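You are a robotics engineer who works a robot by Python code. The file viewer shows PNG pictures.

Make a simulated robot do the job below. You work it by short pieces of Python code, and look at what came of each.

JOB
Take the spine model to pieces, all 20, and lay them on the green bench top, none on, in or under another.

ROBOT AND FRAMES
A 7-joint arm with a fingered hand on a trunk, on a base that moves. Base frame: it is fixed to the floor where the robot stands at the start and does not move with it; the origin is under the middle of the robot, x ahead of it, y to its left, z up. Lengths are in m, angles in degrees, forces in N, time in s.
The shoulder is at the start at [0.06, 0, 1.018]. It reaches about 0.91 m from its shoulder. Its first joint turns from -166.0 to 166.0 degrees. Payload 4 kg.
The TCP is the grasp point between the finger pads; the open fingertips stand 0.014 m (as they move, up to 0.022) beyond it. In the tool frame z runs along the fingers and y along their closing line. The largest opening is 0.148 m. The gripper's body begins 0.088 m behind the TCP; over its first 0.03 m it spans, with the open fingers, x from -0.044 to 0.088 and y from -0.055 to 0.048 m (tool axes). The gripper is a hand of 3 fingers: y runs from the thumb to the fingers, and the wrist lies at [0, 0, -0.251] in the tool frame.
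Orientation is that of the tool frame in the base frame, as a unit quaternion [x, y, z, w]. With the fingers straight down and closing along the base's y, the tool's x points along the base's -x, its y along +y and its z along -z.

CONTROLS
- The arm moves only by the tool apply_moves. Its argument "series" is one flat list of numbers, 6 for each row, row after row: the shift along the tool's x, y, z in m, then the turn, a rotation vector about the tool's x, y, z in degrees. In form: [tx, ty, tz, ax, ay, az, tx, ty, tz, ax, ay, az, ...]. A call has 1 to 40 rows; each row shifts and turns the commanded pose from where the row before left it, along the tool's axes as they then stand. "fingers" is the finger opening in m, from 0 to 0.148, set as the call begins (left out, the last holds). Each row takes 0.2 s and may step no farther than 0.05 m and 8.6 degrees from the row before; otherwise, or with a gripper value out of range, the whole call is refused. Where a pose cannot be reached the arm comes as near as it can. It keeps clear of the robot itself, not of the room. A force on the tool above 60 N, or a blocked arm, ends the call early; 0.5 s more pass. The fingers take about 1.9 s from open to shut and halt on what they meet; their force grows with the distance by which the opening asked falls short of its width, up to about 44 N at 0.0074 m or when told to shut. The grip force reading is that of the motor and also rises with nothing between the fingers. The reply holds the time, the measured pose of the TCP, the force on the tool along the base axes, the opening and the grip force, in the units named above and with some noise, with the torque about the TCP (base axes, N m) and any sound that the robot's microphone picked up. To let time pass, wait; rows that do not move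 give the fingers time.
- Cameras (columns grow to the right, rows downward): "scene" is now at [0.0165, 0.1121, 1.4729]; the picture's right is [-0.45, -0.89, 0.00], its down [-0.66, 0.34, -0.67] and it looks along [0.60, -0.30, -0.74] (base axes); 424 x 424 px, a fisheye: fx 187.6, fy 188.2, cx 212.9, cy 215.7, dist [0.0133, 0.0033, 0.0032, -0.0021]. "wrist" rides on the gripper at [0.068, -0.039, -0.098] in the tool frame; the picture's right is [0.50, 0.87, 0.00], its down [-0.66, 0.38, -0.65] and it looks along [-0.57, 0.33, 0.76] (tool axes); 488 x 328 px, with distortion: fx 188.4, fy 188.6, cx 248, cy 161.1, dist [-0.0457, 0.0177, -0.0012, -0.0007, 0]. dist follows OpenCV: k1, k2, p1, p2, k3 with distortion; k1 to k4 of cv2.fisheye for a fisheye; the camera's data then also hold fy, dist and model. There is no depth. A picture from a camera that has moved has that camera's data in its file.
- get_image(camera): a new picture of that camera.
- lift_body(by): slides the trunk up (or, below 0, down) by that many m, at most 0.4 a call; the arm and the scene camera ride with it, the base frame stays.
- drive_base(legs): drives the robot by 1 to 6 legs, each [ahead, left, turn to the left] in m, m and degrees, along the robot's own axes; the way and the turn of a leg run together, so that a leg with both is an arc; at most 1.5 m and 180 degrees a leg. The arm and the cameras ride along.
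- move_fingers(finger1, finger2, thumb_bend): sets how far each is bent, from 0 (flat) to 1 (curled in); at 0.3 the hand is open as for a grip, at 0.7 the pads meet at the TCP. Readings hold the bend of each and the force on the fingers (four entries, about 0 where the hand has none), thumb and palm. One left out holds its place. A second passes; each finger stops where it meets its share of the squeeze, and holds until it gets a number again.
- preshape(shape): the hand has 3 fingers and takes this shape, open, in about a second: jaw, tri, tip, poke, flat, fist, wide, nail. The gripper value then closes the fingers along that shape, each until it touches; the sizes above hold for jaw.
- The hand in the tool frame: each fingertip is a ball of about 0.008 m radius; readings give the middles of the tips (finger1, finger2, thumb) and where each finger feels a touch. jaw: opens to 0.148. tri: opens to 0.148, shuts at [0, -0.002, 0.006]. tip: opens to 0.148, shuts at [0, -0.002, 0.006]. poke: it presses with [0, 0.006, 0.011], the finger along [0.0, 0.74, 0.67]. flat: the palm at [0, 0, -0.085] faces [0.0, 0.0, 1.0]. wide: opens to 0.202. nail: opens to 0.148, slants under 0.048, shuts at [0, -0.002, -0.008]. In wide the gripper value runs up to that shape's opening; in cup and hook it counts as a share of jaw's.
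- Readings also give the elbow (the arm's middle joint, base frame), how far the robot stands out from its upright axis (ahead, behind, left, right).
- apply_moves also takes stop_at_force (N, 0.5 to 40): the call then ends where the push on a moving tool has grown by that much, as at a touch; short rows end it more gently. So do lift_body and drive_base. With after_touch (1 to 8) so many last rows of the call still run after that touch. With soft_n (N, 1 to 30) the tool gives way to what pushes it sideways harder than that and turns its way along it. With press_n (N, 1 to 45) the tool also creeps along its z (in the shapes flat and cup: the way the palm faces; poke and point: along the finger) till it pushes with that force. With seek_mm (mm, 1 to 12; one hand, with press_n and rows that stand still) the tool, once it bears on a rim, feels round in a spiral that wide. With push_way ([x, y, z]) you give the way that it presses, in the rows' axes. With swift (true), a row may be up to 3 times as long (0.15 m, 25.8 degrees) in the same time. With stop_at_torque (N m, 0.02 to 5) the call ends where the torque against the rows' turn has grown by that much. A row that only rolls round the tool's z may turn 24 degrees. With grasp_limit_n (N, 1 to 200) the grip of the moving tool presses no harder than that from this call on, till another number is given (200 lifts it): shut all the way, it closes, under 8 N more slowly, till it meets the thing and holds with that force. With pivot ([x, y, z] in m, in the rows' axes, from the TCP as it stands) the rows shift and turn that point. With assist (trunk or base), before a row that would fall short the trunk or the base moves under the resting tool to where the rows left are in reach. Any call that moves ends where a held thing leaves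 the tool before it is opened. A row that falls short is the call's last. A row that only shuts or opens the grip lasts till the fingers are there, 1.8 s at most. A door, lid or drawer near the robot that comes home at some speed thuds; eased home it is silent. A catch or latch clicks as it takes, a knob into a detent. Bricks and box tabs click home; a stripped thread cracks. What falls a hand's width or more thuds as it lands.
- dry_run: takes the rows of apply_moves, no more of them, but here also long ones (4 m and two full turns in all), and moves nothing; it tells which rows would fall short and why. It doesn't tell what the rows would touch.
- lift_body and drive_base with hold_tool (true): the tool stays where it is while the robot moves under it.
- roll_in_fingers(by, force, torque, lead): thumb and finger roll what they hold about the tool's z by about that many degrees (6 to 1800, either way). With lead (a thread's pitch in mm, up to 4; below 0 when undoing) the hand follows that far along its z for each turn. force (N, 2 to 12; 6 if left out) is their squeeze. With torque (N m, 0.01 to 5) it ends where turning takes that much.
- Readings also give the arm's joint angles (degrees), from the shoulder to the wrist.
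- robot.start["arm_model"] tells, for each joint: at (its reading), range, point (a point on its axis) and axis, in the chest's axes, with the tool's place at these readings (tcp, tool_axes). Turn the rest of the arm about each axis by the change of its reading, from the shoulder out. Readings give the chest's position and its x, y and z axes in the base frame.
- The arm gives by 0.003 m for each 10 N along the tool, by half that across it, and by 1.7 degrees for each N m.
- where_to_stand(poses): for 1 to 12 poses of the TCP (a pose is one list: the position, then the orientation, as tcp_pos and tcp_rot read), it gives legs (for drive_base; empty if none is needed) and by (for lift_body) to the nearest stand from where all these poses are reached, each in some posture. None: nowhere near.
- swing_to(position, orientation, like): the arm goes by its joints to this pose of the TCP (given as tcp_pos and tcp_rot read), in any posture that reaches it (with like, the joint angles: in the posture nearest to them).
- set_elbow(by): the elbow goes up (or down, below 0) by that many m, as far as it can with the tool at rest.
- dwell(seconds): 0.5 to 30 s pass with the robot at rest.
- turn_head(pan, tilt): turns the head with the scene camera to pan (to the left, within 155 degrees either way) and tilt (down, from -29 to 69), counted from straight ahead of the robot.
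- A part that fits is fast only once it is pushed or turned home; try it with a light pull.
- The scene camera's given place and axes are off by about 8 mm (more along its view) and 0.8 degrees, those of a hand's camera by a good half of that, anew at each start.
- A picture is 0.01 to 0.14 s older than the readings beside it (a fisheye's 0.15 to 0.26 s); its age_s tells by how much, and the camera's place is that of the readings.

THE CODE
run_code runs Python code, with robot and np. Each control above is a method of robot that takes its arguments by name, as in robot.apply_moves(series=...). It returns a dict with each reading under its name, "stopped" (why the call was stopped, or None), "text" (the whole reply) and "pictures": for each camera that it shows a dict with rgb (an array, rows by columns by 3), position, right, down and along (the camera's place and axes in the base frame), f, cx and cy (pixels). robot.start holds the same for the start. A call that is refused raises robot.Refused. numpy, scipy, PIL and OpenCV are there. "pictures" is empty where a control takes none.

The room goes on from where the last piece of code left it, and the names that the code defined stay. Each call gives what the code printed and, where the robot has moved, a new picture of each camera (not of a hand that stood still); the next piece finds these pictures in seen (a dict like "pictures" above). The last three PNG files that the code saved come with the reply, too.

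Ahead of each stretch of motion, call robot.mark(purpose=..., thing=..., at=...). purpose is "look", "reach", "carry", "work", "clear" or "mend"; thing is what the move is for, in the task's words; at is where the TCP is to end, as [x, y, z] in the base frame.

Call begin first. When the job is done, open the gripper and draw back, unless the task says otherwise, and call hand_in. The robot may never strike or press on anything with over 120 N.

Request:
begin()

```text
The code runs in /workdir/runs/start0.
time_s: 0.0
tcp_pos: [0.3107, -0.2546, 1.2629]
tcp_rot: [-0.001, 1.0, 0.0, 0.0]
wrist_force: [0.1, -0.1, 0.4]
wrist_torque: [0.0, -0.02, 0.03]
gripper_width: 0.1481
grasp_force: 0.1
shape: jaw
bend: [0.3, 0.3, 0.3]
finger forces: [0.0, 0.0, 0.1, 0.1, 0.0, 0.1]
fingertips: [[0.0712, 0.0411, 0.0054], [-0.0713, 0.0407, 0.006], [0.0, -0.0821, 0.0064]]
joint angles: [56.6, 7.1, 13.7, 58.7, -1.8, 114.3, -133.7]
elbow: [0.1099, -0.0618, 1.3483]
trunk travel left (down, up): [-0.453, 0.137]
robot x, y, heading: [0.0006, 0.0008, 0.1]
stands out: [0.394, 0.285, 0.305, 0.344]
chest position: [-0.0005, -0.0002, 1.0168]
chest axes: [[1.0, 0.0, 0.0], [0.0, 1.0, 0.0], [0.0, 0.0, 1.0]]
head pan, tilt: [-26.9, 48.0]
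at 0 s; pictures: scene, wrist
```

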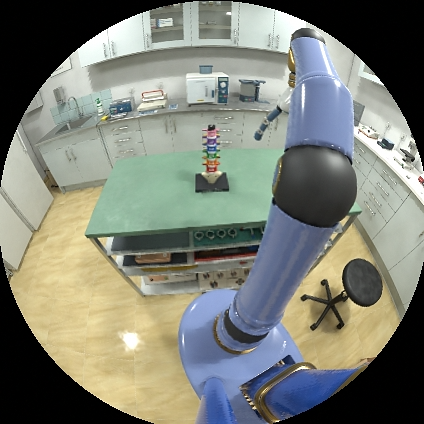

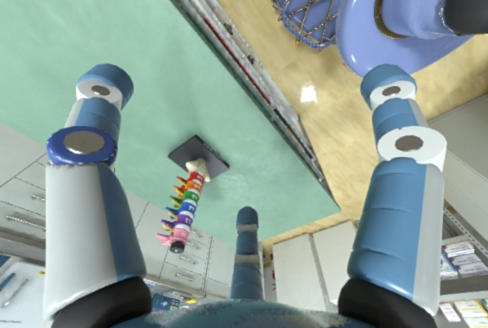

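```python
import cv2, json
from PIL import Image
s=robot.start
print(s.keys())
print(s['text'])
for k,p in s['pictures'].items():
    print(k,{a:(b if a!='rgb' else b.shape) for a,b in p.items()})
print(s['arm_model'])
def crop(p,box,sc,name):
    im=p['rgb'] if isinstance(p,dict) else p
    x0,y0,x1,y1=box
    c=cv2.resize(im[y0:y1,x0:x1],None,fx=sc,fy=sc,interpolation=cv2.INTER_CUBIC)
    Image.fromarray(c).save(name)
crop(s['pictures']['scene'],(170,110,255,205),10,'a.png')
crop(s['pictures']['wrist'],(140,120,250,265),7,'b.png')
crop(s['pictures']['scene'],(0,0,424,424),2.5,'c.png')
```

```text
dict_keys(['stopped', 'text', 'time_s', 'tcp_pos', 'tcp_rot', 'wrist_force', 'wrist_torque', 'gripper_width', 'grasp_force', 'shape', 'bend', 'finger forces', 'fingertips', 'joint angles', 'elbow', 'trunk travel left (down, up)', 'robot x, y, heading', 'stands out', 'chest position', 'chest axes', 'head pan, tilt', 'pictures', 'arm_model'])
time_s: 0.0
tcp_pos: [0.3107, -0.2546, 1.2629]
tcp_rot: [-0.001, 1.0, 0.0, 0.0]
wrist_force: [0.1, -0.1, 0.4]
wrist_torque: [0.0, -0.02, 0.03]
gripper_width: 0.1481
grasp_force: 0.1
shape: jaw
bend: [0.3, 0.3, 0.3]
finger forces: [0.0, 0.0, 0.1, 0.1, 0.0, 0.1]
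fingertips: [[0.0712, 0.0411, 0.0054], [-0.0713, 0.0407, 0.006], [0.0, -0.0821, 0.0064]]
joint angles: [56.6, 7.1, 13.7, 58.7, -1.8, 114.3, -133.7]
elbow: [0.1099, -0.0618, 1.3483]
trunk travel left (down, up): [-0.453, 0.137]
robot x, y, heading: [0.0006, 0.0008, 0.1]
stands out: [0.394, 0.285, 0.305, 0.344]
chest position: [-0.0005, -0.0002, 1.0168]
chest axes: [[1.0, 0.0, 0.0], [0.0, 1.0, 0.0], [0.0, 0.0, 1.0]]
head pan, tilt: [-26.9, 48.0]
scene {'position': array([0.0165, 0.1121, 1.4729]), 'right': array([-0.4528, -0.8916,  0.    ]), 'down': array([-0.6625,  0.3364, -0.6692]), 'along': array([ 0.5967, -0.303 , -0.7431]), 'f': 187.6, 'cx': 212.9, 'cy': 215.7, 'fy': 188.2, 'dist': array([ 0.0133,  0.0033,  0.0032, -0.0021]), 'model': 'fisheye', 'age_s': 0.24, 'rgb': (424, 424, 3)}
wrist {'position': array([ 0.2421, -0.2937,  1.3611]), 'right': array([-0.4999,  0.8661,  0.0018]), 'down': array([0.6549, 0.3766, 0.6551]), 'along': array([ 0.5667,  0.3287, -0.7555]), 'f': 188.4, 'cx': 248.0, 'cy': 161.1, 'fy': 188.6, 'dist': array([-0.0457,  0.0177, -0.0012, -0.0007,  0.    ]), 'model': 'radial', 'age_s': 0.026, 'rgb': (328, 488, 3)}
{'at': [56.6, 7.14, 13.73, 58.71, -1.82, 114.33, -133.69], 'range': [[-164.0, 164.0], [-84.0, 118.0], [-147.0, 147.0], [2.0, 147.0], [-164.0, 164.0], [-115.0, 115.0], [-172.0, 172.0]], 'point': [[0.06, 0.0, -0.1617], [0.06, 0.0, 0.0002], [0.0669, -0.0105, 0.1004], [0.1096, -0.0595, 0.3298], [0.1661, -0.1152, 0.4057], [0.3108, -0.2537, 0.4963], [0.3109, -0.2537, 0.4263]], 'axis': [[0.0, 0.0, -1.0], [0.8349, 0.5504, 0.0], [0.0684, -0.1037, 0.9923], [0.6814, 0.7314, 0.0295], [0.6583, -0.6299, 0.4122], [0.6912, 0.7227, 0.0006], [0.0006, 0.0003, -1.0]], 'slides': [False, False, False, False, False, False, False], 'tcp': [0.311, -0.2536, 0.2456], 'tool_axes':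 [[-1.0, 0.0007, -0.0006], [0.0007, 1.0, 0.0003], [0.0006, 0.0003, -1.0]]}
at 0 s; pictures: a.png, b.png, c.png
```

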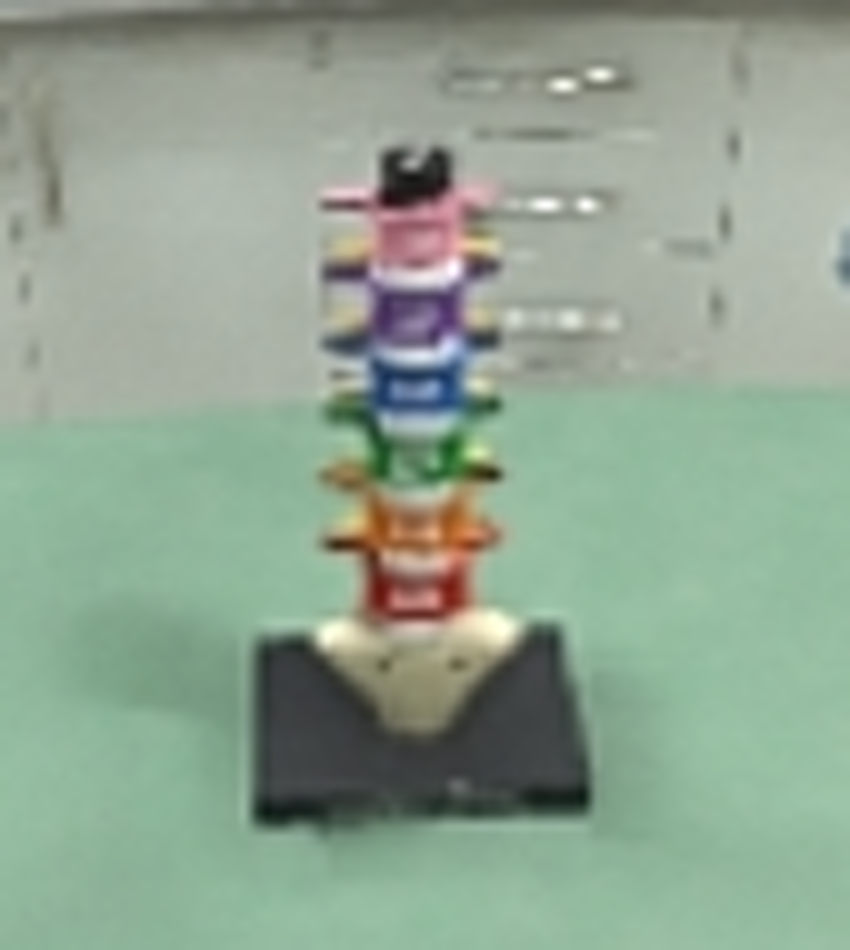

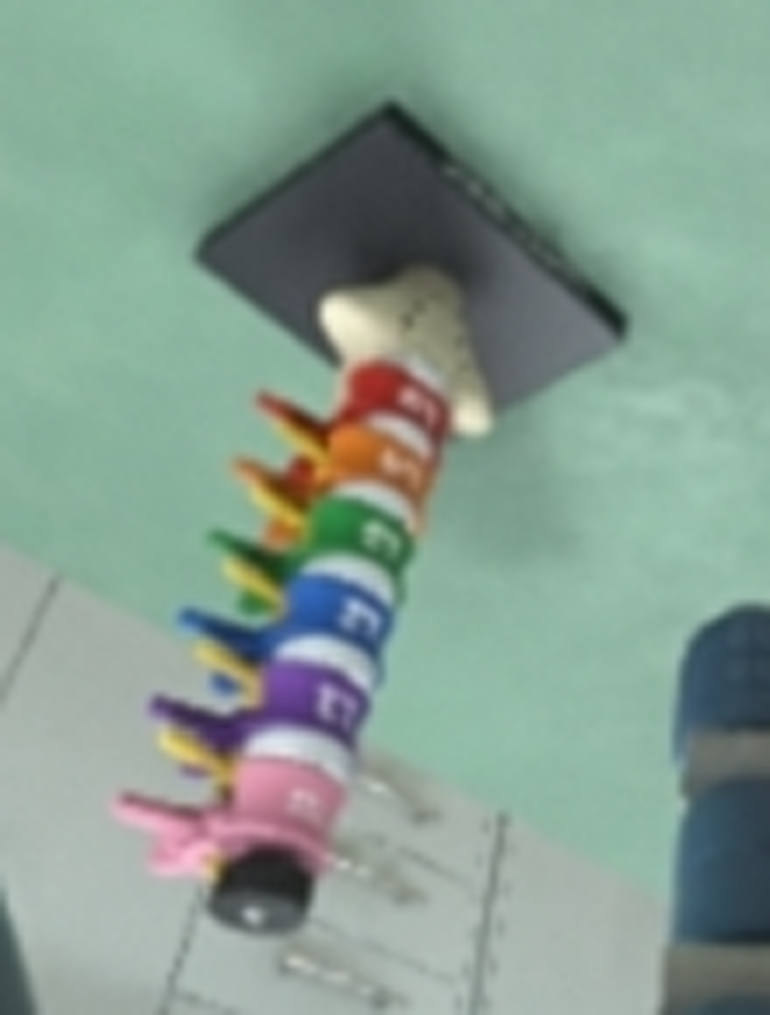

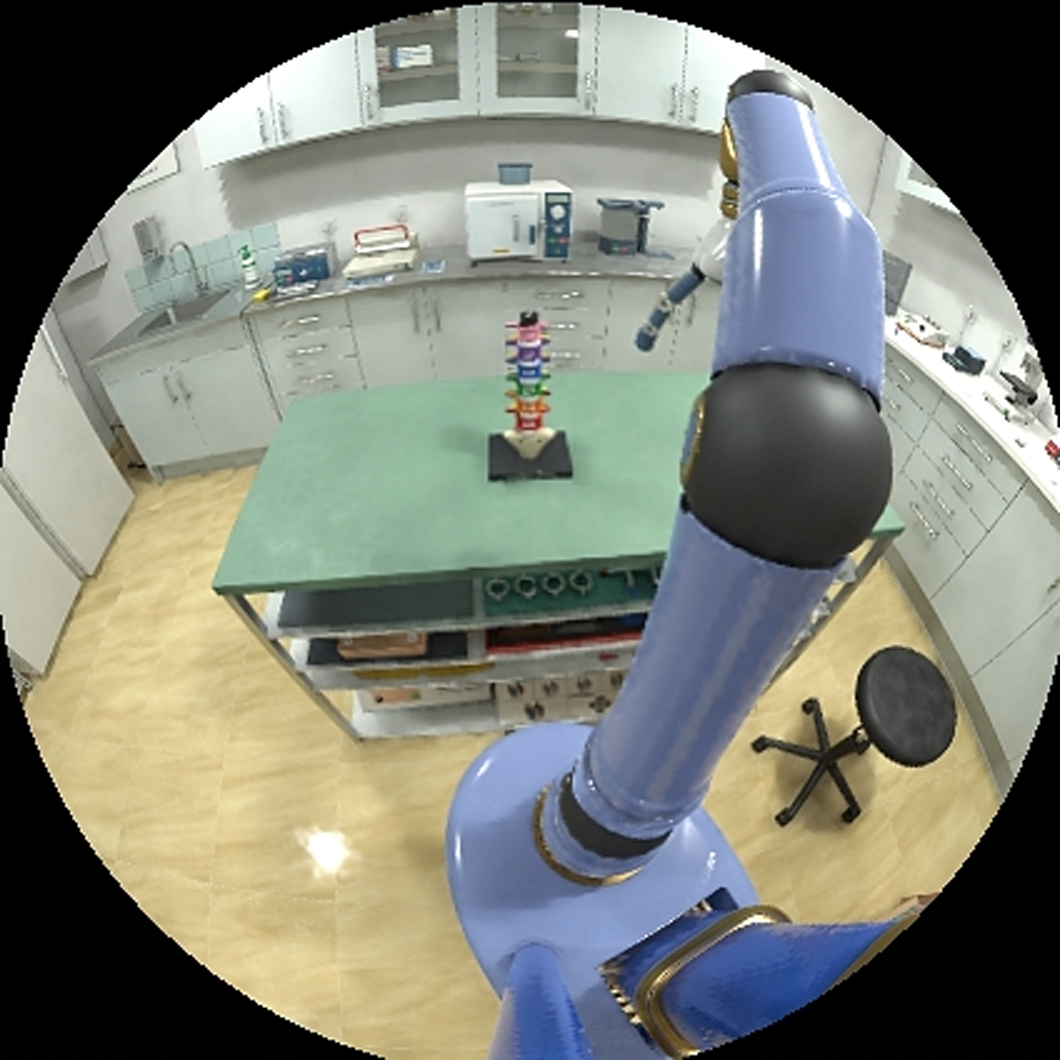

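```python
from scipy.spatial.transform import Rotation as Rot
def Kof(p): return np.array([[p['f'],0,p['cx']],[0,p['fy'],p['cy']],[0,0,1.]])
def Rof(p): return np.array([p['right'],p['down'],p['along']])
def ray(p,u,v):
    pt=np.array([[[u,v]]],float)
    if p['model']=='fisheye': n=cv2.fisheye.undistortPoints(pt,Kof(p),np.array(p['dist'],float))[0,0]
    else: n=cv2.undistortPointsIter(pt,Kof(p),np.array(p['dist'],float),None,None,(3,100,1e-9))[0,0] if hasattr(cv2,'undistortPointsIter') else cv2.undistortPoints(pt,Kof(p),np.array(p['dist'],float))[0,0]
    d=Rof(p).T@np.array([n[0],n[1],1.]); return np.array(p['position']),d/np.linalg.norm(d)
def proj(p,X):
    X=np.atleast_2d(np.array(X,float)); c=(X-p['position'])@Rof(p).T
    if p['model']=='fisheye':
        r=np.hypot(c[:,0],c[:,1]); th=np.arctan2(r,c[:,2]); k=p['dist']
        td=th*(1+k[0]*th**2+k[1]*th**4+k[2]*th**6+k[3]*th**8); sc=td/np.maximum(r,1e-12)
        return np.c_[p['f']*c[:,0]*sc+p['cx'],p['fy']*c[:,1]*sc+p['cy']]
    x=c[:,0]/c[:,2];y=c[:,1]/c[:,2];k1,k2,p1,p2,k3=p['dist'];r2=x*x+y*y
    g=1+k1*r2+k2*r2*r2+k3*r2**3
    xd=x*g+2*p1*x*y+p2*(r2+2*x*x); yd=y*g+p1*(r2+2*y*y)+2*p2*x*y
    return np.c_[p['f']*xd+p['cx'],p['fy']*yd+p['cy']]
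def onz(p,u,v,z):
    o,d=ray(p,u,v); return o+d*(z-o[2])/d[2]
def tri(*obs):
    A=np.zeros((3,3));b=np.zeros(3);L=[]
    for p,u,v in obs:
        o,d=ray(p,u,v);M=np.eye(3)-np.outer(d,d);A+=M;b+=M@o;L.append((o,M))
    X=np.linalg.solve(A,b); return X,[round(float(np.linalg.norm(M@(X-o))),4) for o,M in L]
def avg(cam,n=8):
    ps=[robot.get_image(camera=cam)['pictures'][cam] for i in range(n)]
    p=dict(ps[-1]); p['rgb']=np.mean([q['rgb'].astype(float) for q in ps],0).round().astype(np.uint8)
    for k in ['position','right','down','along']: p[k]=np.mean([q[k] for q in ps],0)
    return p
np.set_printoptions(precision=4,suppress=True)
S0=avg('scene');W0=avg('wrist')
crop(S0,(180,115,245,200),12,'a.png')
crop(W0,(150,125,240,260),8,'b.png')
def c2(box,sc,x,y): return (box[0]+(x+.5)/sc-.5,box[1]+(y+.5)/sc-.5)
A=lambda x,y:c2((170,110),10,x,y)
B=lambda x,y:c2((140,120),7,x,y)
for nm,a,b in [('knob',(413,160),(257,912)),('FL top',(255,808),(390,115)),('FR top',(590,795),(620,335)),('BL',(257,637),(200,258)),('FL bot',(255,826),(390,100)),('FR bot',(590,812),(629,322))]:
    print(nm,tri((S0,*A(*a)),(W0,*B(*b))))
print(robot.get_image(camera='scene')['text'])
```

```text
knob (array([ 0.6897, -0.2215,  1.1833]), [0.0063, 0.0063])
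FL top (array([ 0.7999, -0.2255,  0.6981]), [0.0691, 0.0691])
FR top (array([ 0.4996, -0.1887,  1.0289]), [0.0249, 0.0249])
BL (array([ 1.0123, -0.3077,  0.6629]), [0.0661, 0.0661])
FL bot (array([ 0.8022, -0.2272,  0.6812]), [0.0704, 0.0704])
FR bot (array([ 0.497 , -0.187 ,  1.0235]), [0.0254, 0.0254])
taken
at 0 s; pictures: a.png, b.png
```

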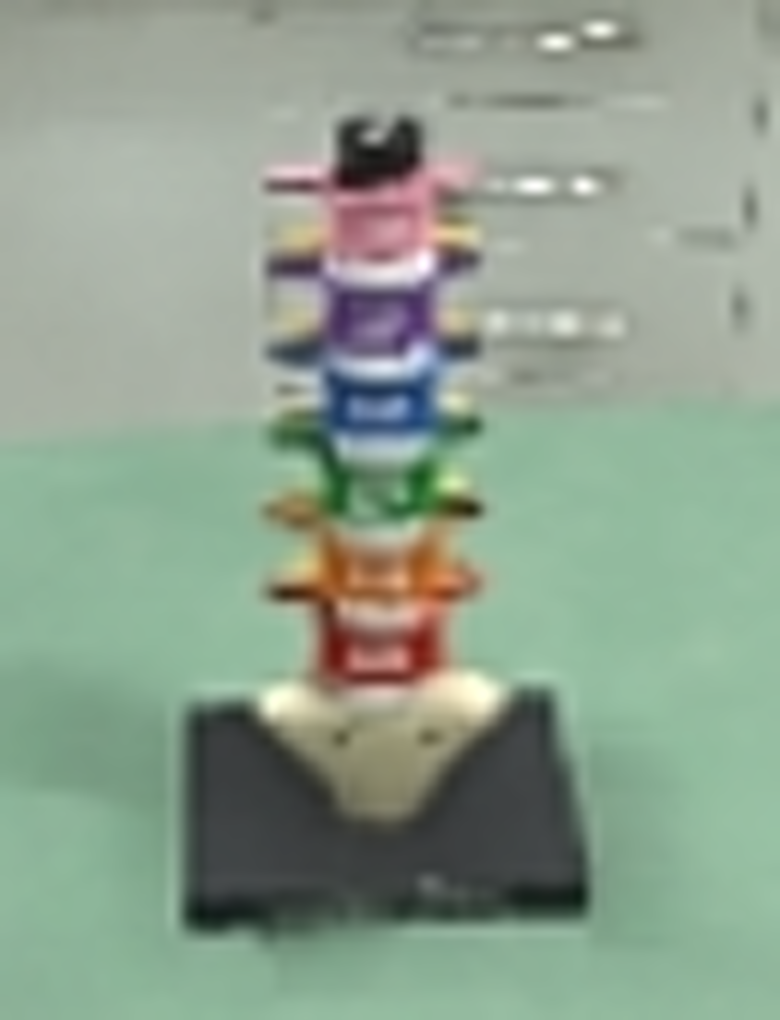

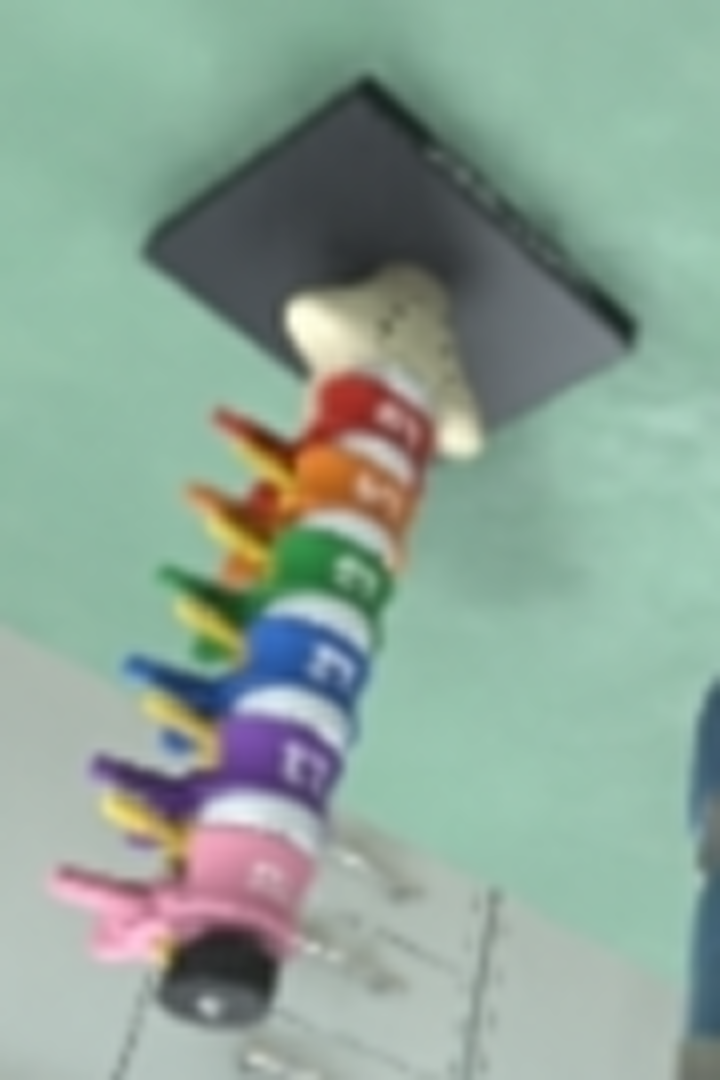

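```python
for nm,a,b in [('knob',(413,160),(257,912)),('FR top',(590,795),(390,115)),('FL top',(255,808),(620,335)),('BR',(560,625),(200,258)),('FR bot',(590,812),(390,100)),('FL bot',(255,826),(629,322)),('L5',(415,598),(420,403)),('L4',(415,530),(403,468)),('L3',(415,462),(380,538)),('L2',(415,390),(362,618)),('L1',(415,320),(338,703)),('T12',(415,240),(305,803)),('T12 R tip',(497,195),(115,800)),('L5 R tip',(500,538),(260,400))]:
    print(nm,tri((S0,*A(*a)),(W0,*B(*b))))
for z in [0.85,0.87,0.9]:
    print(z,[onz(S0,u/2.5,v/2.5,z) for u,v in [(215,585),(290,400),(720,372),(903,528),(665,552)]])
    print([onz(W0,u,v,z) for u,v in [(170,0),(340,210),(260,115),(260,241),(0,121)]])
```

```text
knob (array([ 0.6897, -0.2215,  1.1833]), [0.0063, 0.0063])
FR top (array([ 0.597 , -0.2718,  0.8887]), [0.0066, 0.0066])
FL top (array([ 0.6709, -0.1268,  0.88  ]), [0.0064, 0.0064])
BR (array([ 0.7129, -0.322 ,  0.8976]), [0.0091, 0.0091])
FR bot (array([ 0.599 , -0.2739,  0.8757]), [0.0066, 0.0066])
FL bot (array([ 0.6666, -0.1244,  0.8729]), [0.0063, 0.0063])
L5 (array([ 0.6705, -0.2146,  0.973 ]), [0.0082, 0.0082])
L4 (array([ 0.6706, -0.2147,  1.0101]), [0.0084, 0.0084])
L3 (array([ 0.6738, -0.216 ,  1.044 ]), [0.0082, 0.0082])
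L2 (array([ 0.6729, -0.2153,  1.0812]), [0.008, 0.008])
L1 (array([ 0.6748, -0.2157,  1.115 ]), [0.0072, 0.0072])
T12 (array([ 0.6788, -0.2174,  1.1507]), [0.007, 0.007])
T12 R tip (array([ 0.7104, -0.2731,  1.1504]), [0.0068, 0.0068])
L5 R tip (array([ 0.7008, -0.2754,  0.9735]), [0.0068, 0.0068])
0.85 [array([0.6867, 0.4519, 0.85  ]), array([1.3152, 0.238 , 0.85  ]), array([ 0.8669, -0.9609,  0.85  ]), array([ 0.1596, -0.9221,  0.85  ]), array([ 0.3818, -0.3399,  0.85  ])]
[array([ 0.3212, -0.4351,  0.85  ]), array([0.6736, 0.4588, 0.85  ]), array([ 0.451 , -0.1309,  0.85  ]), array([1.1183, 0.2931, 0.85  ]), array([ 0.8663, -0.8148,  0.85  ])]
0.87 [array([0.6652, 0.441 , 0.87  ]), array([1.2735, 0.234 , 0.87  ]), array([ 0.8396, -0.9264,  0.87  ]), array([ 0.155 , -0.8889,  0.87  ]), array([ 0.3701, -0.3254,  0.87  ])]
[array([ 0.3181, -0.4296,  0.87  ]), array([0.6567, 0.4293, 0.87  ]), array([ 0.4428, -0.1372,  0.87  ]), array([1.084 , 0.2702, 0.87  ]), array([ 0.8419, -0.7944,  0.87  ])]
0.9 [array([0.6329, 0.4246, 0.9   ]), array([1.211 , 0.2279, 0.9   ]), array([ 0.7987, -0.8748,  0.9   ]), array([ 0.1481, -0.8391,  0.9   ]), array([ 0.3525, -0.3036,  0.9   ])]
[array([ 0.3135, -0.4213,  0.9   ]), array([0.6314, 0.3851, 0.9   ]), array([ 0.4306, -0.1468,  0.9   ]), array([1.0326, 0.2357, 0.9   ]), array([ 0.8053, -0.7638,  0.9   ])]
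at 0 s; pictures: none, as the robot has not moved
```

```python
import time
def Rq(q): return Rot.from_quat(q).as_matrix()
def qR(R): return [float(a) for a in Rot.from_matrix(R).as_quat()]
def Rz(a): return Rot.from_euler('z',a,degrees=True).as_matrix()
def Ry(a): return Rot.from_euler('y',a,degrees=True).as_matrix()
def Rx(a): return Rot.from_euler('x',a,degrees=True).as_matrix()
R_down=np.diag([-1.,1,-1])
for P,R in [([0.687,-0.225,1.175],R_down),([0.687,-0.225,1.24],R_down)]:
    print(robot.where_to_stand(poses=[P+qR(R)])['text'])
crop(W0,(0,0,488,328),2.2,'a.png')
crop(S0,(140,200,360,424),4.5,'b.png')
for z in [0.1,0.2,0.3]:
    print(z,[onz(W0,u,v,z) for u,v in [(272,5),(300,45),(335,45)]])
print([onz(S0,u/2.5,v/2.5,0.0) for u,v in [(360,740),(500,730)]])
```

```text
legs: [[0.225, 0.0, 0.0]]
by: 0.1
legs: [[0.225, 0.0, 0.0]]
by: 0.1
0.1 [array([ 0.1916, -0.1747,  0.1   ]), array([0.2602, 0.0707, 0.1   ]), array([0.1552, 0.2482, 0.1   ])]
0.2 [array([ 0.1956, -0.1841,  0.2   ]), array([0.2588, 0.0418, 0.2   ]), array([0.1621, 0.2053, 0.2   ])]
0.3 [array([ 0.1996, -0.1935,  0.3   ]), array([0.2573, 0.0129, 0.3   ]), array([0.169 , 0.1623, 0.3   ])]
[array([0.6646, 0.4202, 0.    ]), array([ 0.5106, -0.0222,  0.    ])]
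at 0 s; pictures: scene, wrist, a.png, b.png
```

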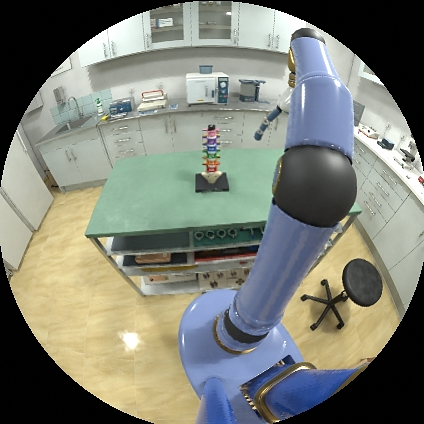

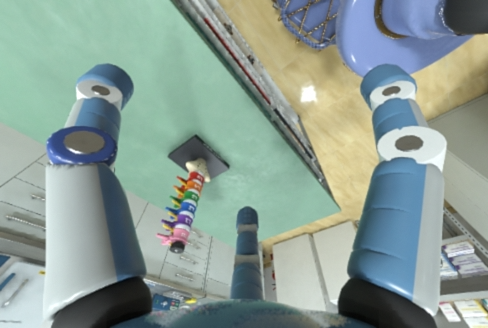

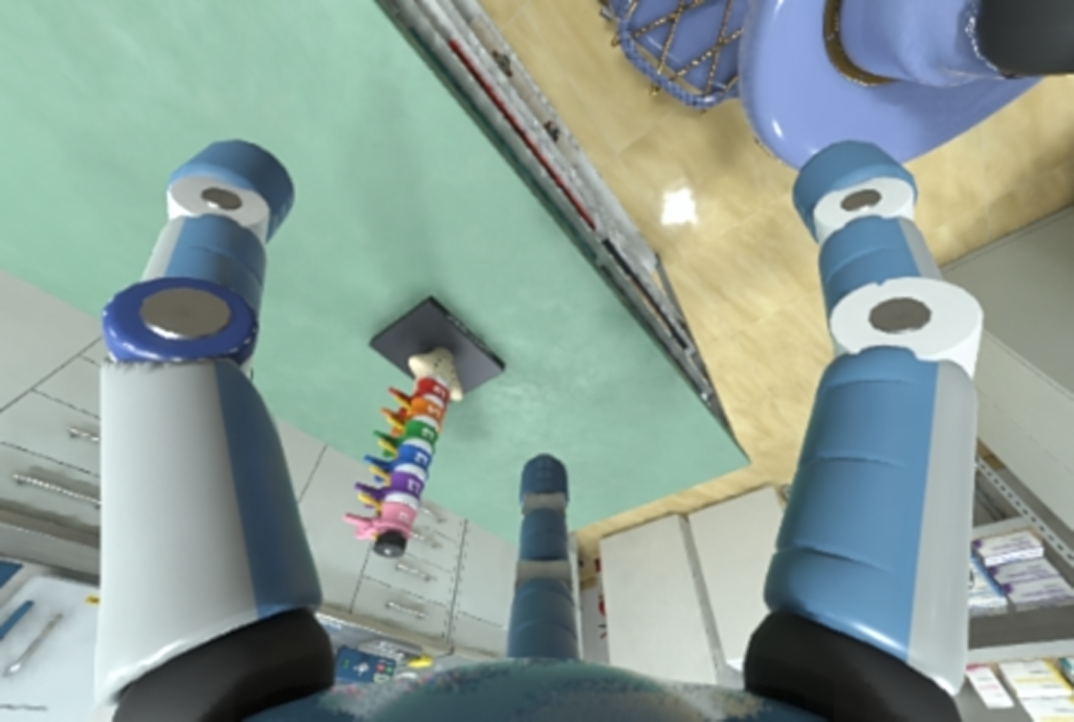

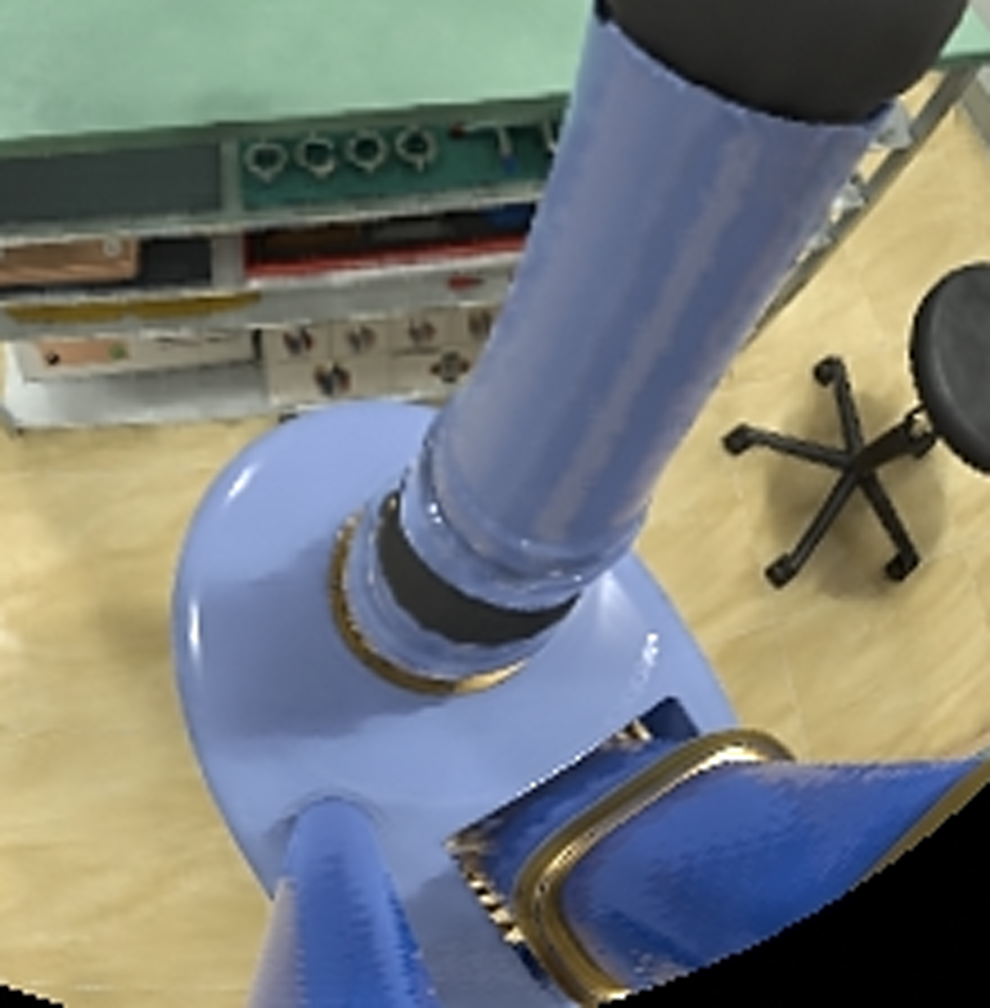

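```python
robot.mark(purpose="reach",thing="knob on top of the spine model",at=[0.687,-0.225,1.18])
r=robot.drive_base(legs=[[0.115,0,-21]])
print(r['text'])
S1=avg('scene',4);W1=avg('wrist',4)
print(proj(S1,[0.687,-0.225,1.05]),proj(W1,[0.687,-0.225,1.05]))
def zoom(p,X,half,sc,name):
    u,v=proj(p,X)[0]; h,w=p['rgb'].shape[:2]
    hx,hy=(half,half) if np.isscalar(half) else half
    x0=int(max(0,min(w-2*hx,u-hx)));y0=int(max(0,min(h-2*hy,v-hy)))
    crop(p,(x0,y0,x0+2*hx,y0+2*hy),sc,name)
    print(name,'origin',x0,y0,'scale',sc)
    return lambda x,y:c2((x0,y0),sc,x,y)
A=zoom(S1,[0.687,-0.225,1.03],(35,50),10,'a.png')
B=zoom(W1,[0.687,-0.225,1.05],(70,75),7,'b.png')
```

```text
time_s: 1.7
tcp_pos: [0.313, -0.3704, 1.2632]
tcp_rot: [0.185, 0.983, 0.0, -0.001]
wrist_force: [0.1, 0.3, 0.2]
wrist_torque: [0.01, 0.0, 0.0]
gripper_width: 0.1481
grasp_force: 0.0
shape: jaw
bend: [0.3, 0.3, 0.3]
finger forces: [0.1, 0.0, 0.0, 0.0, 0.1, 0.1]
fingertips: [[0.0712, 0.0411, 0.0054], [-0.0713, 0.0407, 0.006], [0.0, -0.0821, 0.0064]]
joint angles: [56.6, 7.1, 13.7, 58.7, -1.8, 114.3, -133.7]
elbow: [0.1937, -0.1139, 1.348]
trunk travel left (down, up): [-0.453, 0.137]
robot x, y, heading: [0.1123, -0.0185, -21.4]
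stands out: [0.394, 0.346, 0.305, 0.345]
chest position: [0.1138, -0.0227, 1.0174]
chest axes: [[0.9322, -0.362, -0.0003], [0.362, 0.9322, 0.0001], [0.0003, -0.0002, 1.0]]
head pan, tilt: [-26.9, 48.0]
[[164.9238 178.9732]] [[277.9278 214.1362]]
a.png origin 130 133 scale 10
b.png origin 207 139 scale 7
at 2 s; pictures: scene, wrist, a.png, b.png
```

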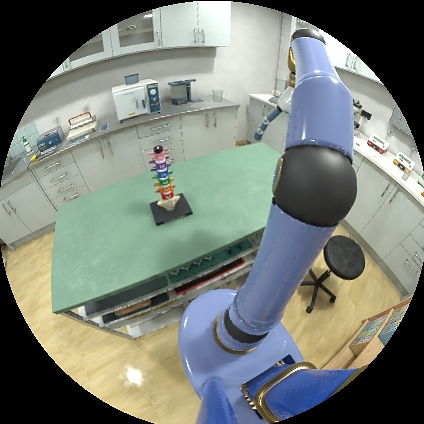

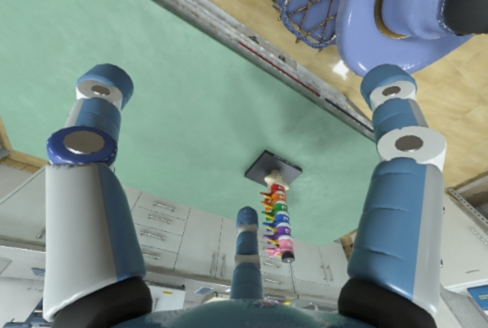

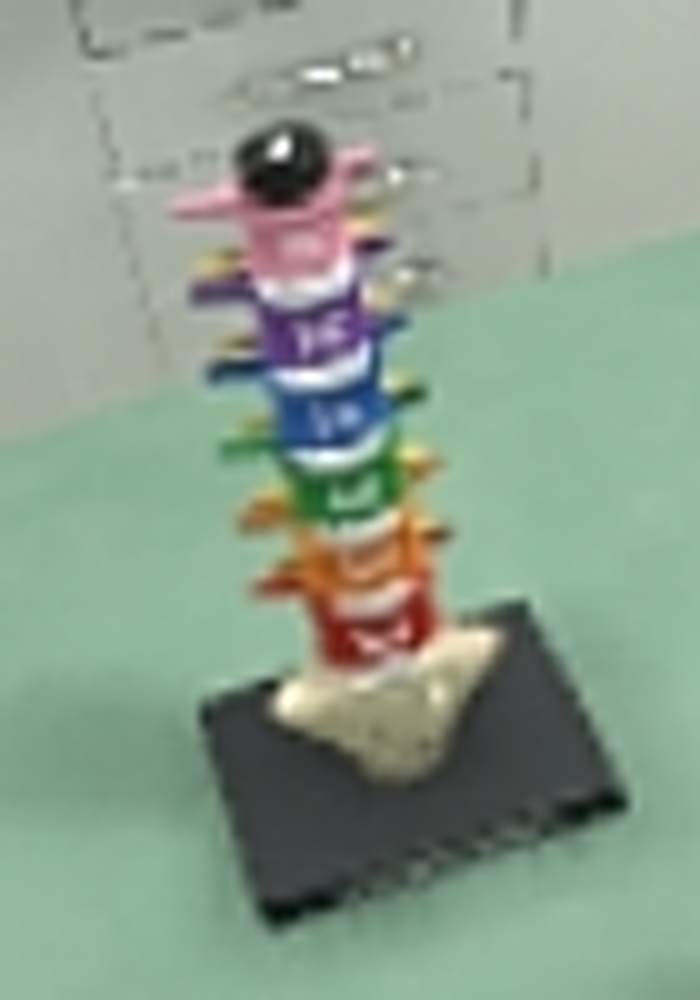

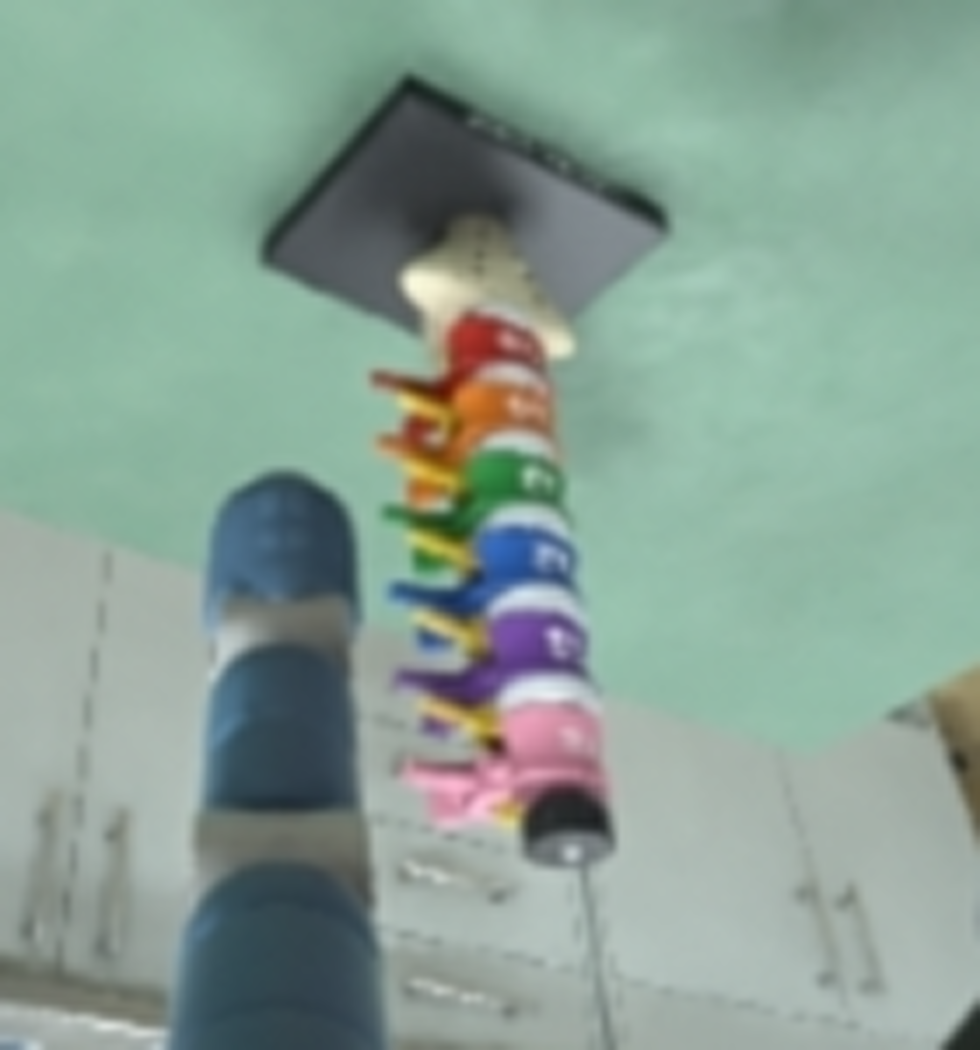

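```python
A0=lambda x,y:c2((170,110),10,x,y)
B0=lambda x,y:c2((140,120),7,x,y)
print(tri((S0,*A0(413,160)),(W0,*B0(257,912)),(S1,*A(280,150)),(W1,*B(570,850))))
print(tri((W0,*B0(257,912)),(W1,*B(570,850))))
print(tri((S0,*A0(413,160)),(S1,*A(280,150))))
for a,b in [((390,115),(408,92)),((620,335),(663,228)),((200,258),(265,258))]:
    print(tri((W0,*B0(*a)),(W1,*B(*b))))
AM=robot.start['arm_model']
q0=np.array(AM['at']);PT=np.array(AM['point']);AX=np.array(AM['axis']);AX/=np.linalg.norm(AX,axis=1)[:,None];RNG=np.array(AM['range'])
T0=np.eye(4);T0[:3,:3]=np.array(AM['tool_axes']).T;T0[:3,3]=AM['tcp']
def fk(q,full=False):
    T=np.eye(4);pts=[];axs=[]
    for i in range(7):
        pts.append(T[:3,:3]@PT[i]+T[:3,3]);axs.append(T[:3,:3]@AX[i])
        R=Rot.from_rotvec(AX[i]*np.radians(q[i]-q0[i])).as_matrix();E=np.eye(4);E[:3,:3]=R;E[:3,3]=PT[i]-R@PT[i];T=T@E
    T=T@T0
    return (T,np.array(pts),np.array(axs)) if full else T
last=r
def chest(r):
    C=np.eye(4);C[:3,:3]=np.array(r['chest axes']).T;C[:3,3]=r['chest position'];return C
print((chest(r)@fk(r['joint angles'])), Rq(r['tcp_rot']))
def ik(p,R,qs,C,it=200):
    q=np.array(qs,float);Ci=np.linalg.inv(C);pt=Ci[:3,:3]@p+Ci[:3,3];Rt=Ci[:3,:3]@R
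    for k in range(it):
        T,P,X=fk(q,True);e=np.r_[pt-T[:3,3],0.3*Rot.from_matrix(Rt@T[:3,:3].T).as_rotvec()]
        if np.linalg.norm(e)<1e-4:break
        J=np.r_[np.cross(X,T[:3,3]-P).T,0.3*X.T]
        dq=J.T@np.linalg.solve(J@J.T+1e-4*np.eye(6),e);dq*=min(1,0.15/np.abs(dq).max())
        q=np.clip(q+np.degrees(dq),RNG[:,0],RNG[:,1])
    return q,np.linalg.norm(e)
C=chest(r)
for dz in [0,0.1,0.13]:
  Cc=C.copy();Cc[2,3]+=dz
  for z in [1.175,1.22,1.25]:
    print(dz,z,ik(np.array([0.687,-0.225,z]),Rz(15)@R_down,[0,40,0,40,0,100,-100],Cc))
```

```text
(array([ 0.6849, -0.2195,  1.1845]), [0.007, 0.0062, 0.0041, 0.0061])
(array([ 0.6568, -0.2264,  1.19  ]), [0.0, 0.0])
(array([ 0.665 , -0.2077,  1.2003]), [0.0004, 0.0004])
(array([ 0.589 , -0.274 ,  0.8897]), [0.0004, 0.0004])
(array([ 0.641 , -0.1381,  0.9043]), [0.0003, 0.0003])
(array([ 0.6988, -0.3238,  0.8973]), [0.0013, 0.0013])
[[-0.9319  0.3628  0.001   0.3119]
 [ 0.3628  0.9319 -0.0009 -0.3717]
 [-0.0014 -0.0005 -1.      1.2632]
 [ 0.      0.      0.      1.    ]] [[-0.9316  0.3635 -0.002 ]
 [ 0.3635  0.9316  0.0004]
 [ 0.002  -0.0004 -1.    ]]
0 1.175 (array([  -1.8194,   50.1116,    3.2295,    5.6225,   -3.0048,  115.    ,
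       -124.0198]), np.float64(0.04192072789949189))
0 1.22 (array([  -1.861 ,   46.6925,    3.2688,    5.6225,   -3.0182,  115.    ,
       -123.9322]), np.float64(0.06378071577278045))
0 1.25 (array([  -1.8919,   44.5387,    3.3182,    5.6225,   -3.046 ,  115.    ,
       -123.8612]), np.float64(0.07775040867115722))
0.1 1.175 (array([   0.1945,   36.0632,    4.5549,   50.257 ,   -2.698 ,   93.7461,
       -122.9185]), np.float64(8.887713388767096e-07))
0.1 1.22 (array([  -0.5005,   40.2218,    4.2634,   34.678 ,   -2.8644,  105.1436,
       -123.2226]), np.float64(1.1591296607781242e-05))
0.1 1.25 (array([  -1.5877,   50.3094,    4.1276,    9.5077,   -3.6904,  115.    ,
       -123.8518]), np.float64(0.0055851544744146605))
0.13 1.175 (array([   0.4643,   35.1084,    4.6437,   57.2143,   -2.6833,   87.7524,
       -122.7899]), np.float64(2.5878196637995935e-06))
0.13 1.22 (array([   0.0145,   36.9541,    4.4866,   46.0192,   -2.7292,   97.0875,
       -122.9958]), np.float64(2.347101187311823e-07))
0.13 1.25 (array([  -0.5005,   40.2218,    4.2634,   34.678 ,   -2.8644,  105.1436,
       -123.2226]), np.float64(1.1591296607773822e-05))
at 2 s; pictures: none, as the robot has not moved
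```

```python
from scipy.spatial.transform import Slerp
CMD=None
def upd(r,resync=False):
    global last,CMD
    last=r
    pm=np.array(r['tcp_pos']);Rm=Rq(r['tcp_rot'])
    if resync or CMD is None or r.get('stopped'): CMD=(pm,Rm)
    return r
def brief(r):
    print('t',r['time_s'],'stop',r['stopped'],'p',r['tcp_pos'],'F',r['wrist_force'],'T',r['wrist_torque'],'w',r['gripper_width'],'g',r['grasp_force'],'bend',r['bend'],'ff',r['finger forces'],'q',r['joint angles'])
    extra=[l for l in r['text'].split('\n') if l.split(':')[0] not in ('time_s','tcp_pos','tcp_rot','wrist_force','wrist_torque','gripper_width','grasp_force','shape','bend','finger forces','fingertips','joint angles','elbow','trunk travel left (down, up)','robot x, y, heading','stands out','chest position','chest axes','head pan, tilt')]
    if extra: print('  >',extra)
def ang(Ra,Rb): return np.degrees(np.linalg.norm(Rot.from_matrix(Ra.T@Rb).as_rotvec()))
def interp(a,b,t):
    return (a[0]+(b[0]-a[0])*t, a[1]@Rot.from_rotvec(Rot.from_matrix(a[1].T@b[1]).as_rotvec()*t).as_matrix())
def plan(wps,start=None,w=7.5):
    # wps: (p,R,step m per row,blend radius at this point)
    P=[start or CMD]+[(np.array(a[0],float),a[1]) for a in wps]
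    V=[a[2] if len(a)>2 else 0.04 for a in wps];Bl=[0]+[a[3] if len(a)>3 else 0 for a in wps];Bl[-1]=0
    L=[max(np.linalg.norm(P[i+1][0]-P[i][0]),1e-6) for i in range(len(wps))]
    dense=[P[0]];vs=[V[0]]
    for i in range(len(wps)):
        t0=min(Bl[i]/L[i],0.5);t1=1-min(Bl[i+1]/L[i],0.5)
        for t in np.linspace(t0,t1,41)[1:]: dense.append(interp(P[i],P[i+1],t));vs.append(V[i])
        if Bl[i+1]>0:
            a=interp(P[i],P[i+1],t1);b=interp(P[i+1],P[i+2],min(Bl[i+1]/L[i+1],0.5))
            for t in np.linspace(0,1,21)[1:]:
                dense.append(interp(interp(a,P[i+1],t),interp(P[i+1],b,t),t));vs.append(V[i]*(1-t)+V[i+1]*t)
    cost=np.array([0]+[max(np.linalg.norm(dense[i][0]-dense[i-1][0])/vs[i],ang(dense[i-1][1],dense[i][1])/w) for i in range(1,len(dense))])+1e-9
    cum=np.cumsum(cost);tot=cum[-1]
    n=int(np.ceil(tot+0.9)) if tot>1.5 else int(np.ceil(tot-1e-6))
    n=max(n,1);wt=np.ones(n)
    if tot>1.5: wt[0]=0.6;wt[-1]=0.5
    ss=np.cumsum(wt)/wt.sum()*tot;out=[]
    for s in ss:
        j=min(max(np.searchsorted(cum,s),1),len(cum)-1);out.append(interp(dense[j-1],dense[j],np.clip((s-cum[j-1])/cost[j],0,1)))
    out[-1]=P[-1]
    return out
def rows_of(poses,start=None):
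    p,R=start or CMD;s=[]
    for pp,RR in poses:
        s+=list(R.T@(pp-p))+list(np.degrees(Rot.from_matrix(R.T@RR).as_rotvec()));p,R=pp,RR
    return [float(round(a,6)) for a in s]
def go(wps,pad=0,lead=0,quiet=False,w=7.5,**kw):
    global CMD
    poses=[CMD]*lead+plan(wps,w=w);poses+=[poses[-1]]*pad
    for i in range(0,len(poses),40):
        ch=poses[i:i+40];r=robot.apply_moves(series=rows_of(ch),**kw);CMD=ch[-1];upd(r)
        if r['stopped']:break
    if not quiet:
        brief(r);print('  err mm',((np.array(r['tcp_pos'])-poses[-1][0])*1000).round(1),'deg',round(ang(Rq(r['tcp_rot']),poses[-1][1]),2),'rows',len(poses))
    return r
def dry(wps,start=None):
    poses=plan(wps,start);print(len(poses),robot.dry_run(series=rows_of(poses[:40],start))['text'])
robot.mark(purpose="reach",thing="knob on top of the spine model",at=[0.68,-0.225,1.18])
r=upd(robot.lift_body(by=0.12,hold_tool=True),True);brief(r)
wp=[([0.615,-0.375,1.15],Rz(5)@R_down,0.045)]
dry(wp)
r=go(wp)
print(r['text'])
W2=avg('wrist',4)
B=zoom(W2,[0.68,-0.225,1.06],(100,110),5,'b.png')
```

```text
t 4.2 stop None p [0.3116, -0.3702, 1.2632] F [-0.9, 0.1, 0.4] T [-0.02, 0.01, -0.03] w 0.1481 g 0.1 bend [0.3, 0.3, 0.3] ff [0.0, 0.1, 0.0, 0.0, 0.1, 0.0] q [53.9, -0.5, 8.5, 90.2, 0.1, 90.3, -135.4]
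9 every row is in reach
fingertips at the last pose, as now bent (base frame): [[0.542, -0.341, 1.145], [0.683, -0.329, 1.145], [0.623, -0.458, 1.145]]
t 7.1 stop None p [0.6146, -0.3751, 1.1503] F [-0.3, 0.5, -0.4] T [0.0, 0.0, 0.01] w 0.1481 g 0.1 bend [0.3, 0.3, 0.3] ff [0.0, 0.1, 0.0, 0.1, 0.1, 0.0] q [28.2, 37.9, 24.9, 57.8, -15.3, 86.8, -123.4]
  > ["joints allow a turn about the tool's z of: [320.0, -50.0]"]
  err mm [-0.4 -0.1  0.3] deg 0.37 rows 9
time_s: 7.1
tcp_pos: [0.6146, -0.3751, 1.1503]
tcp_rot: [-0.043, 0.999, -0.003, 0.001]
wrist_force: [-0.3, 0.5, -0.4]
wrist_torque: [0.0, 0.0, 0.01]
gripper_width: 0.1481
grasp_force: 0.1
shape: jaw
bend: [0.3, 0.3, 0.3]
finger forces: [0.0, 0.1, 0.0, 0.1, 0.1, 0.0]
fingertips: [[0.0712, 0.0411, 0.0054], [-0.0713, 0.0407, 0.006], [0.0, -0.0821, 0.0064]]
joint angles: [28.2, 37.9, 24.9, 57.8, -15.3, 86.8, -123.4]
elbow: [0.3314, -0.2133, 1.3818]
joints allow a turn about the tool's z of: [320.0, -50.0]
trunk travel left (down, up): [-0.573, 0.017]
robot x, y, heading: [0.112, -0.0184, -21.4]
stands out: [0.652, 0.346, 0.305, 0.311]
chest position: [0.1134, -0.0214, 1.1372]
chest axes: [[0.9324, -0.3613, -0.0001], [0.3613, 0.9324, 0.0], [0.0001, 0.0, 1.0]]
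head pan, tilt: [-26.9, 48.0]
b.png origin 203 79 scale 5
at 7 s; pictures: scene, wrist, b.png
```

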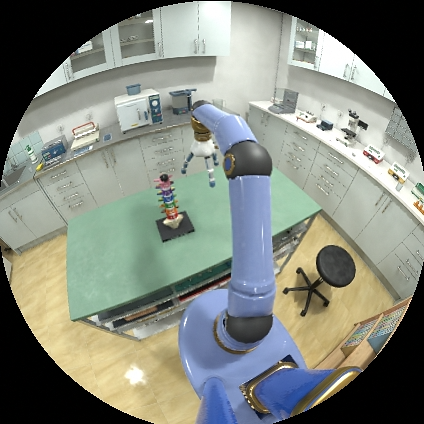

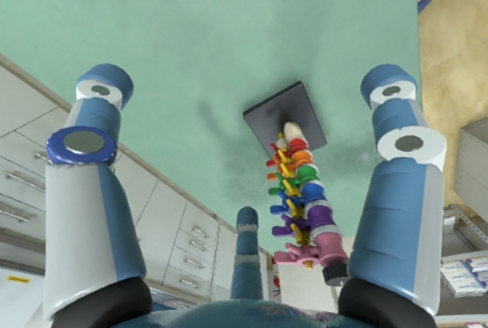

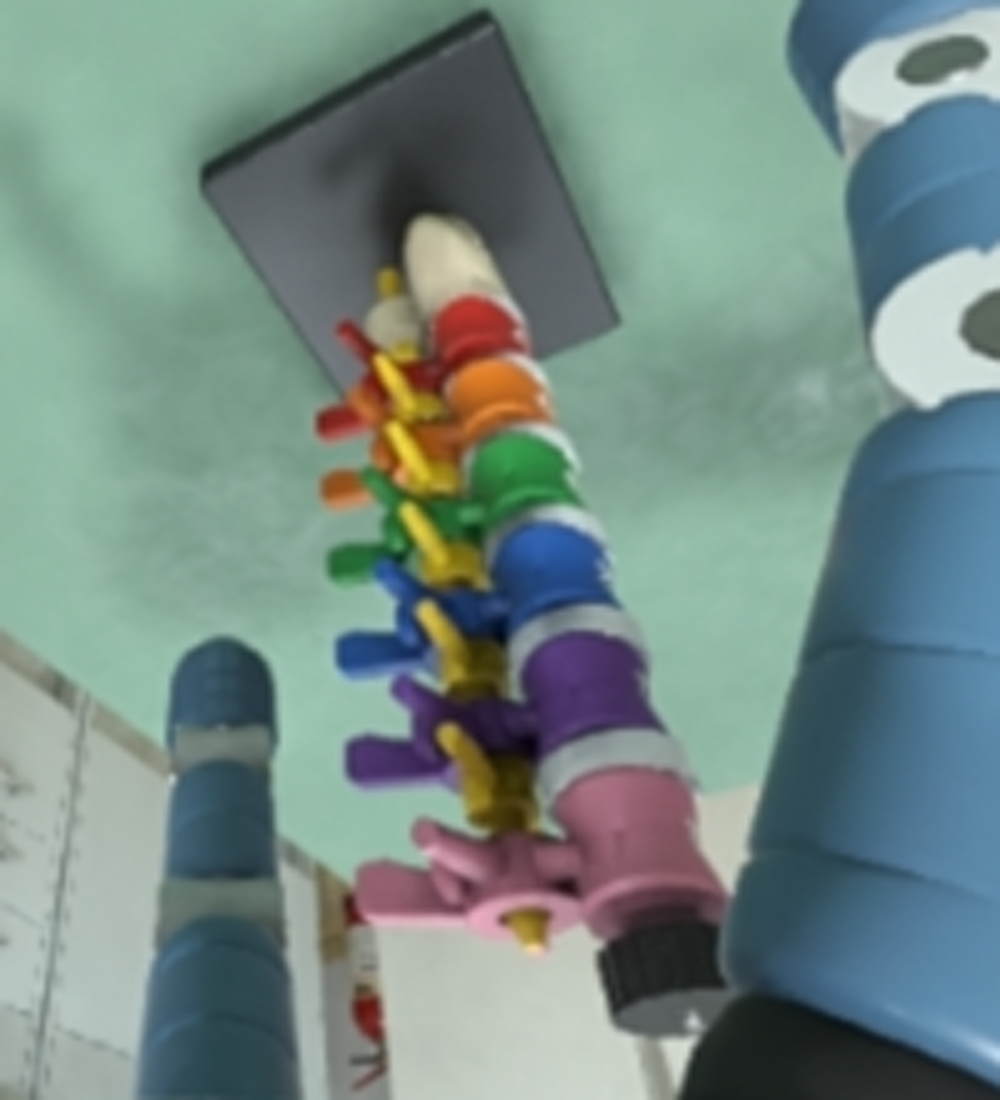

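```python
def rect(p,O,ex,ey,xr,yr,res,name=None,grid=0.01):
    xs=np.arange(xr[0],xr[1],res);ys=np.arange(yr[1],yr[0],-res)
    X,Y=np.meshgrid(xs,ys);Pw=np.array(O)+X[...,None]*np.array(ex)+Y[...,None]*np.array(ey)
    uv=proj(p,Pw.reshape(-1,3)).reshape(*X.shape,2).astype(np.float32)
    im=cv2.remap(p['rgb'],uv[...,0],uv[...,1],cv2.INTER_CUBIC)
    if grid:
        for x in np.arange(np.ceil(xr[0]/grid-1e-6),xr[1]/grid):
            c=int(round((x*grid-xr[0])/res));cv2.line(im,(c,0),(c,8),(255,0,0),1)
            if int(x)%2==0: cv2.putText(im,'%g'%round(x*grid*1000),(c-10,22),0,0.4,(255,0,0),1)
        for y in np.arange(np.ceil(yr[0]/grid-1e-6),yr[1]/grid):
            c=int(round((yr[1]-y*grid)/res));cv2.line(im,(0,c),(8,c),(255,0,0),1)
            if int(y)%2==0: cv2.putText(im,'%g'%round(y*grid*1000),(10,c+4),0,0.4,(255,0,0),1)
    if name: Image.fromarray(im).save(name)
    return im
B1=lambda x,y:c2((207,139),7,x,y)
B2=lambda x,y:c2((203,79),5,x,y)
print('rodtop',tri((W0,*B0(257,912)),(W1,*B1(570,850)),(W2,*B2(695,1020))))
print('FR',tri((W0,*B0(390,115)),(W1,*B1(408,92)),(W2,*B2(462,27))))
print('FL',tri((W0,*B0(620,335)),(W1,*B1(663,228)),(W2,*B2(620,322))))
print('BR',tri((W0,*B0(200,258)),(W1,*B1(265,258)),(W2,*B2(204,183))))
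print('T12 tip',tri((W0,*B0(115,800)),(W1,*B1(403,770)),(W2,*B2(422,828))))
print('L5 tip',tri((W0,*B0(260,400)),(W1,*B1(373,378)),(W2,*B2(343,328))))
h=np.radians(-24);eb=np.array([np.cos(h),np.sin(h),0]);el=np.array([-np.sin(h),np.cos(h),0]);ez=np.array([0,0,1.])
rect(W2,[0.667,-0.222,0],eb,ez,(-0.09,0.12),(0.85,1.22),0.0003,'a.png');
```

```text
rodtop (array([ 0.6662, -0.224 ,  1.1874]), [0.0015, 0.0014, 0.0023])
FR (array([ 0.5991, -0.2731,  0.8753]), [0.0003, 0.0024, 0.0021])
FL (array([ 0.6484, -0.1341,  0.8972]), [0.0015, 0.0011, 0.002])
BR (array([ 0.7049, -0.3238,  0.8911]), [0.0014, 0.0015, 0.0005])
T12 tip (array([ 0.6852, -0.2736,  1.1552]), [0.0009, 0.0009, 0.0013])
L5 tip (array([ 0.6844, -0.2764,  0.9786]), [0.0007, 0.0009, 0.0003])
at 7 s; pictures: a.png
```

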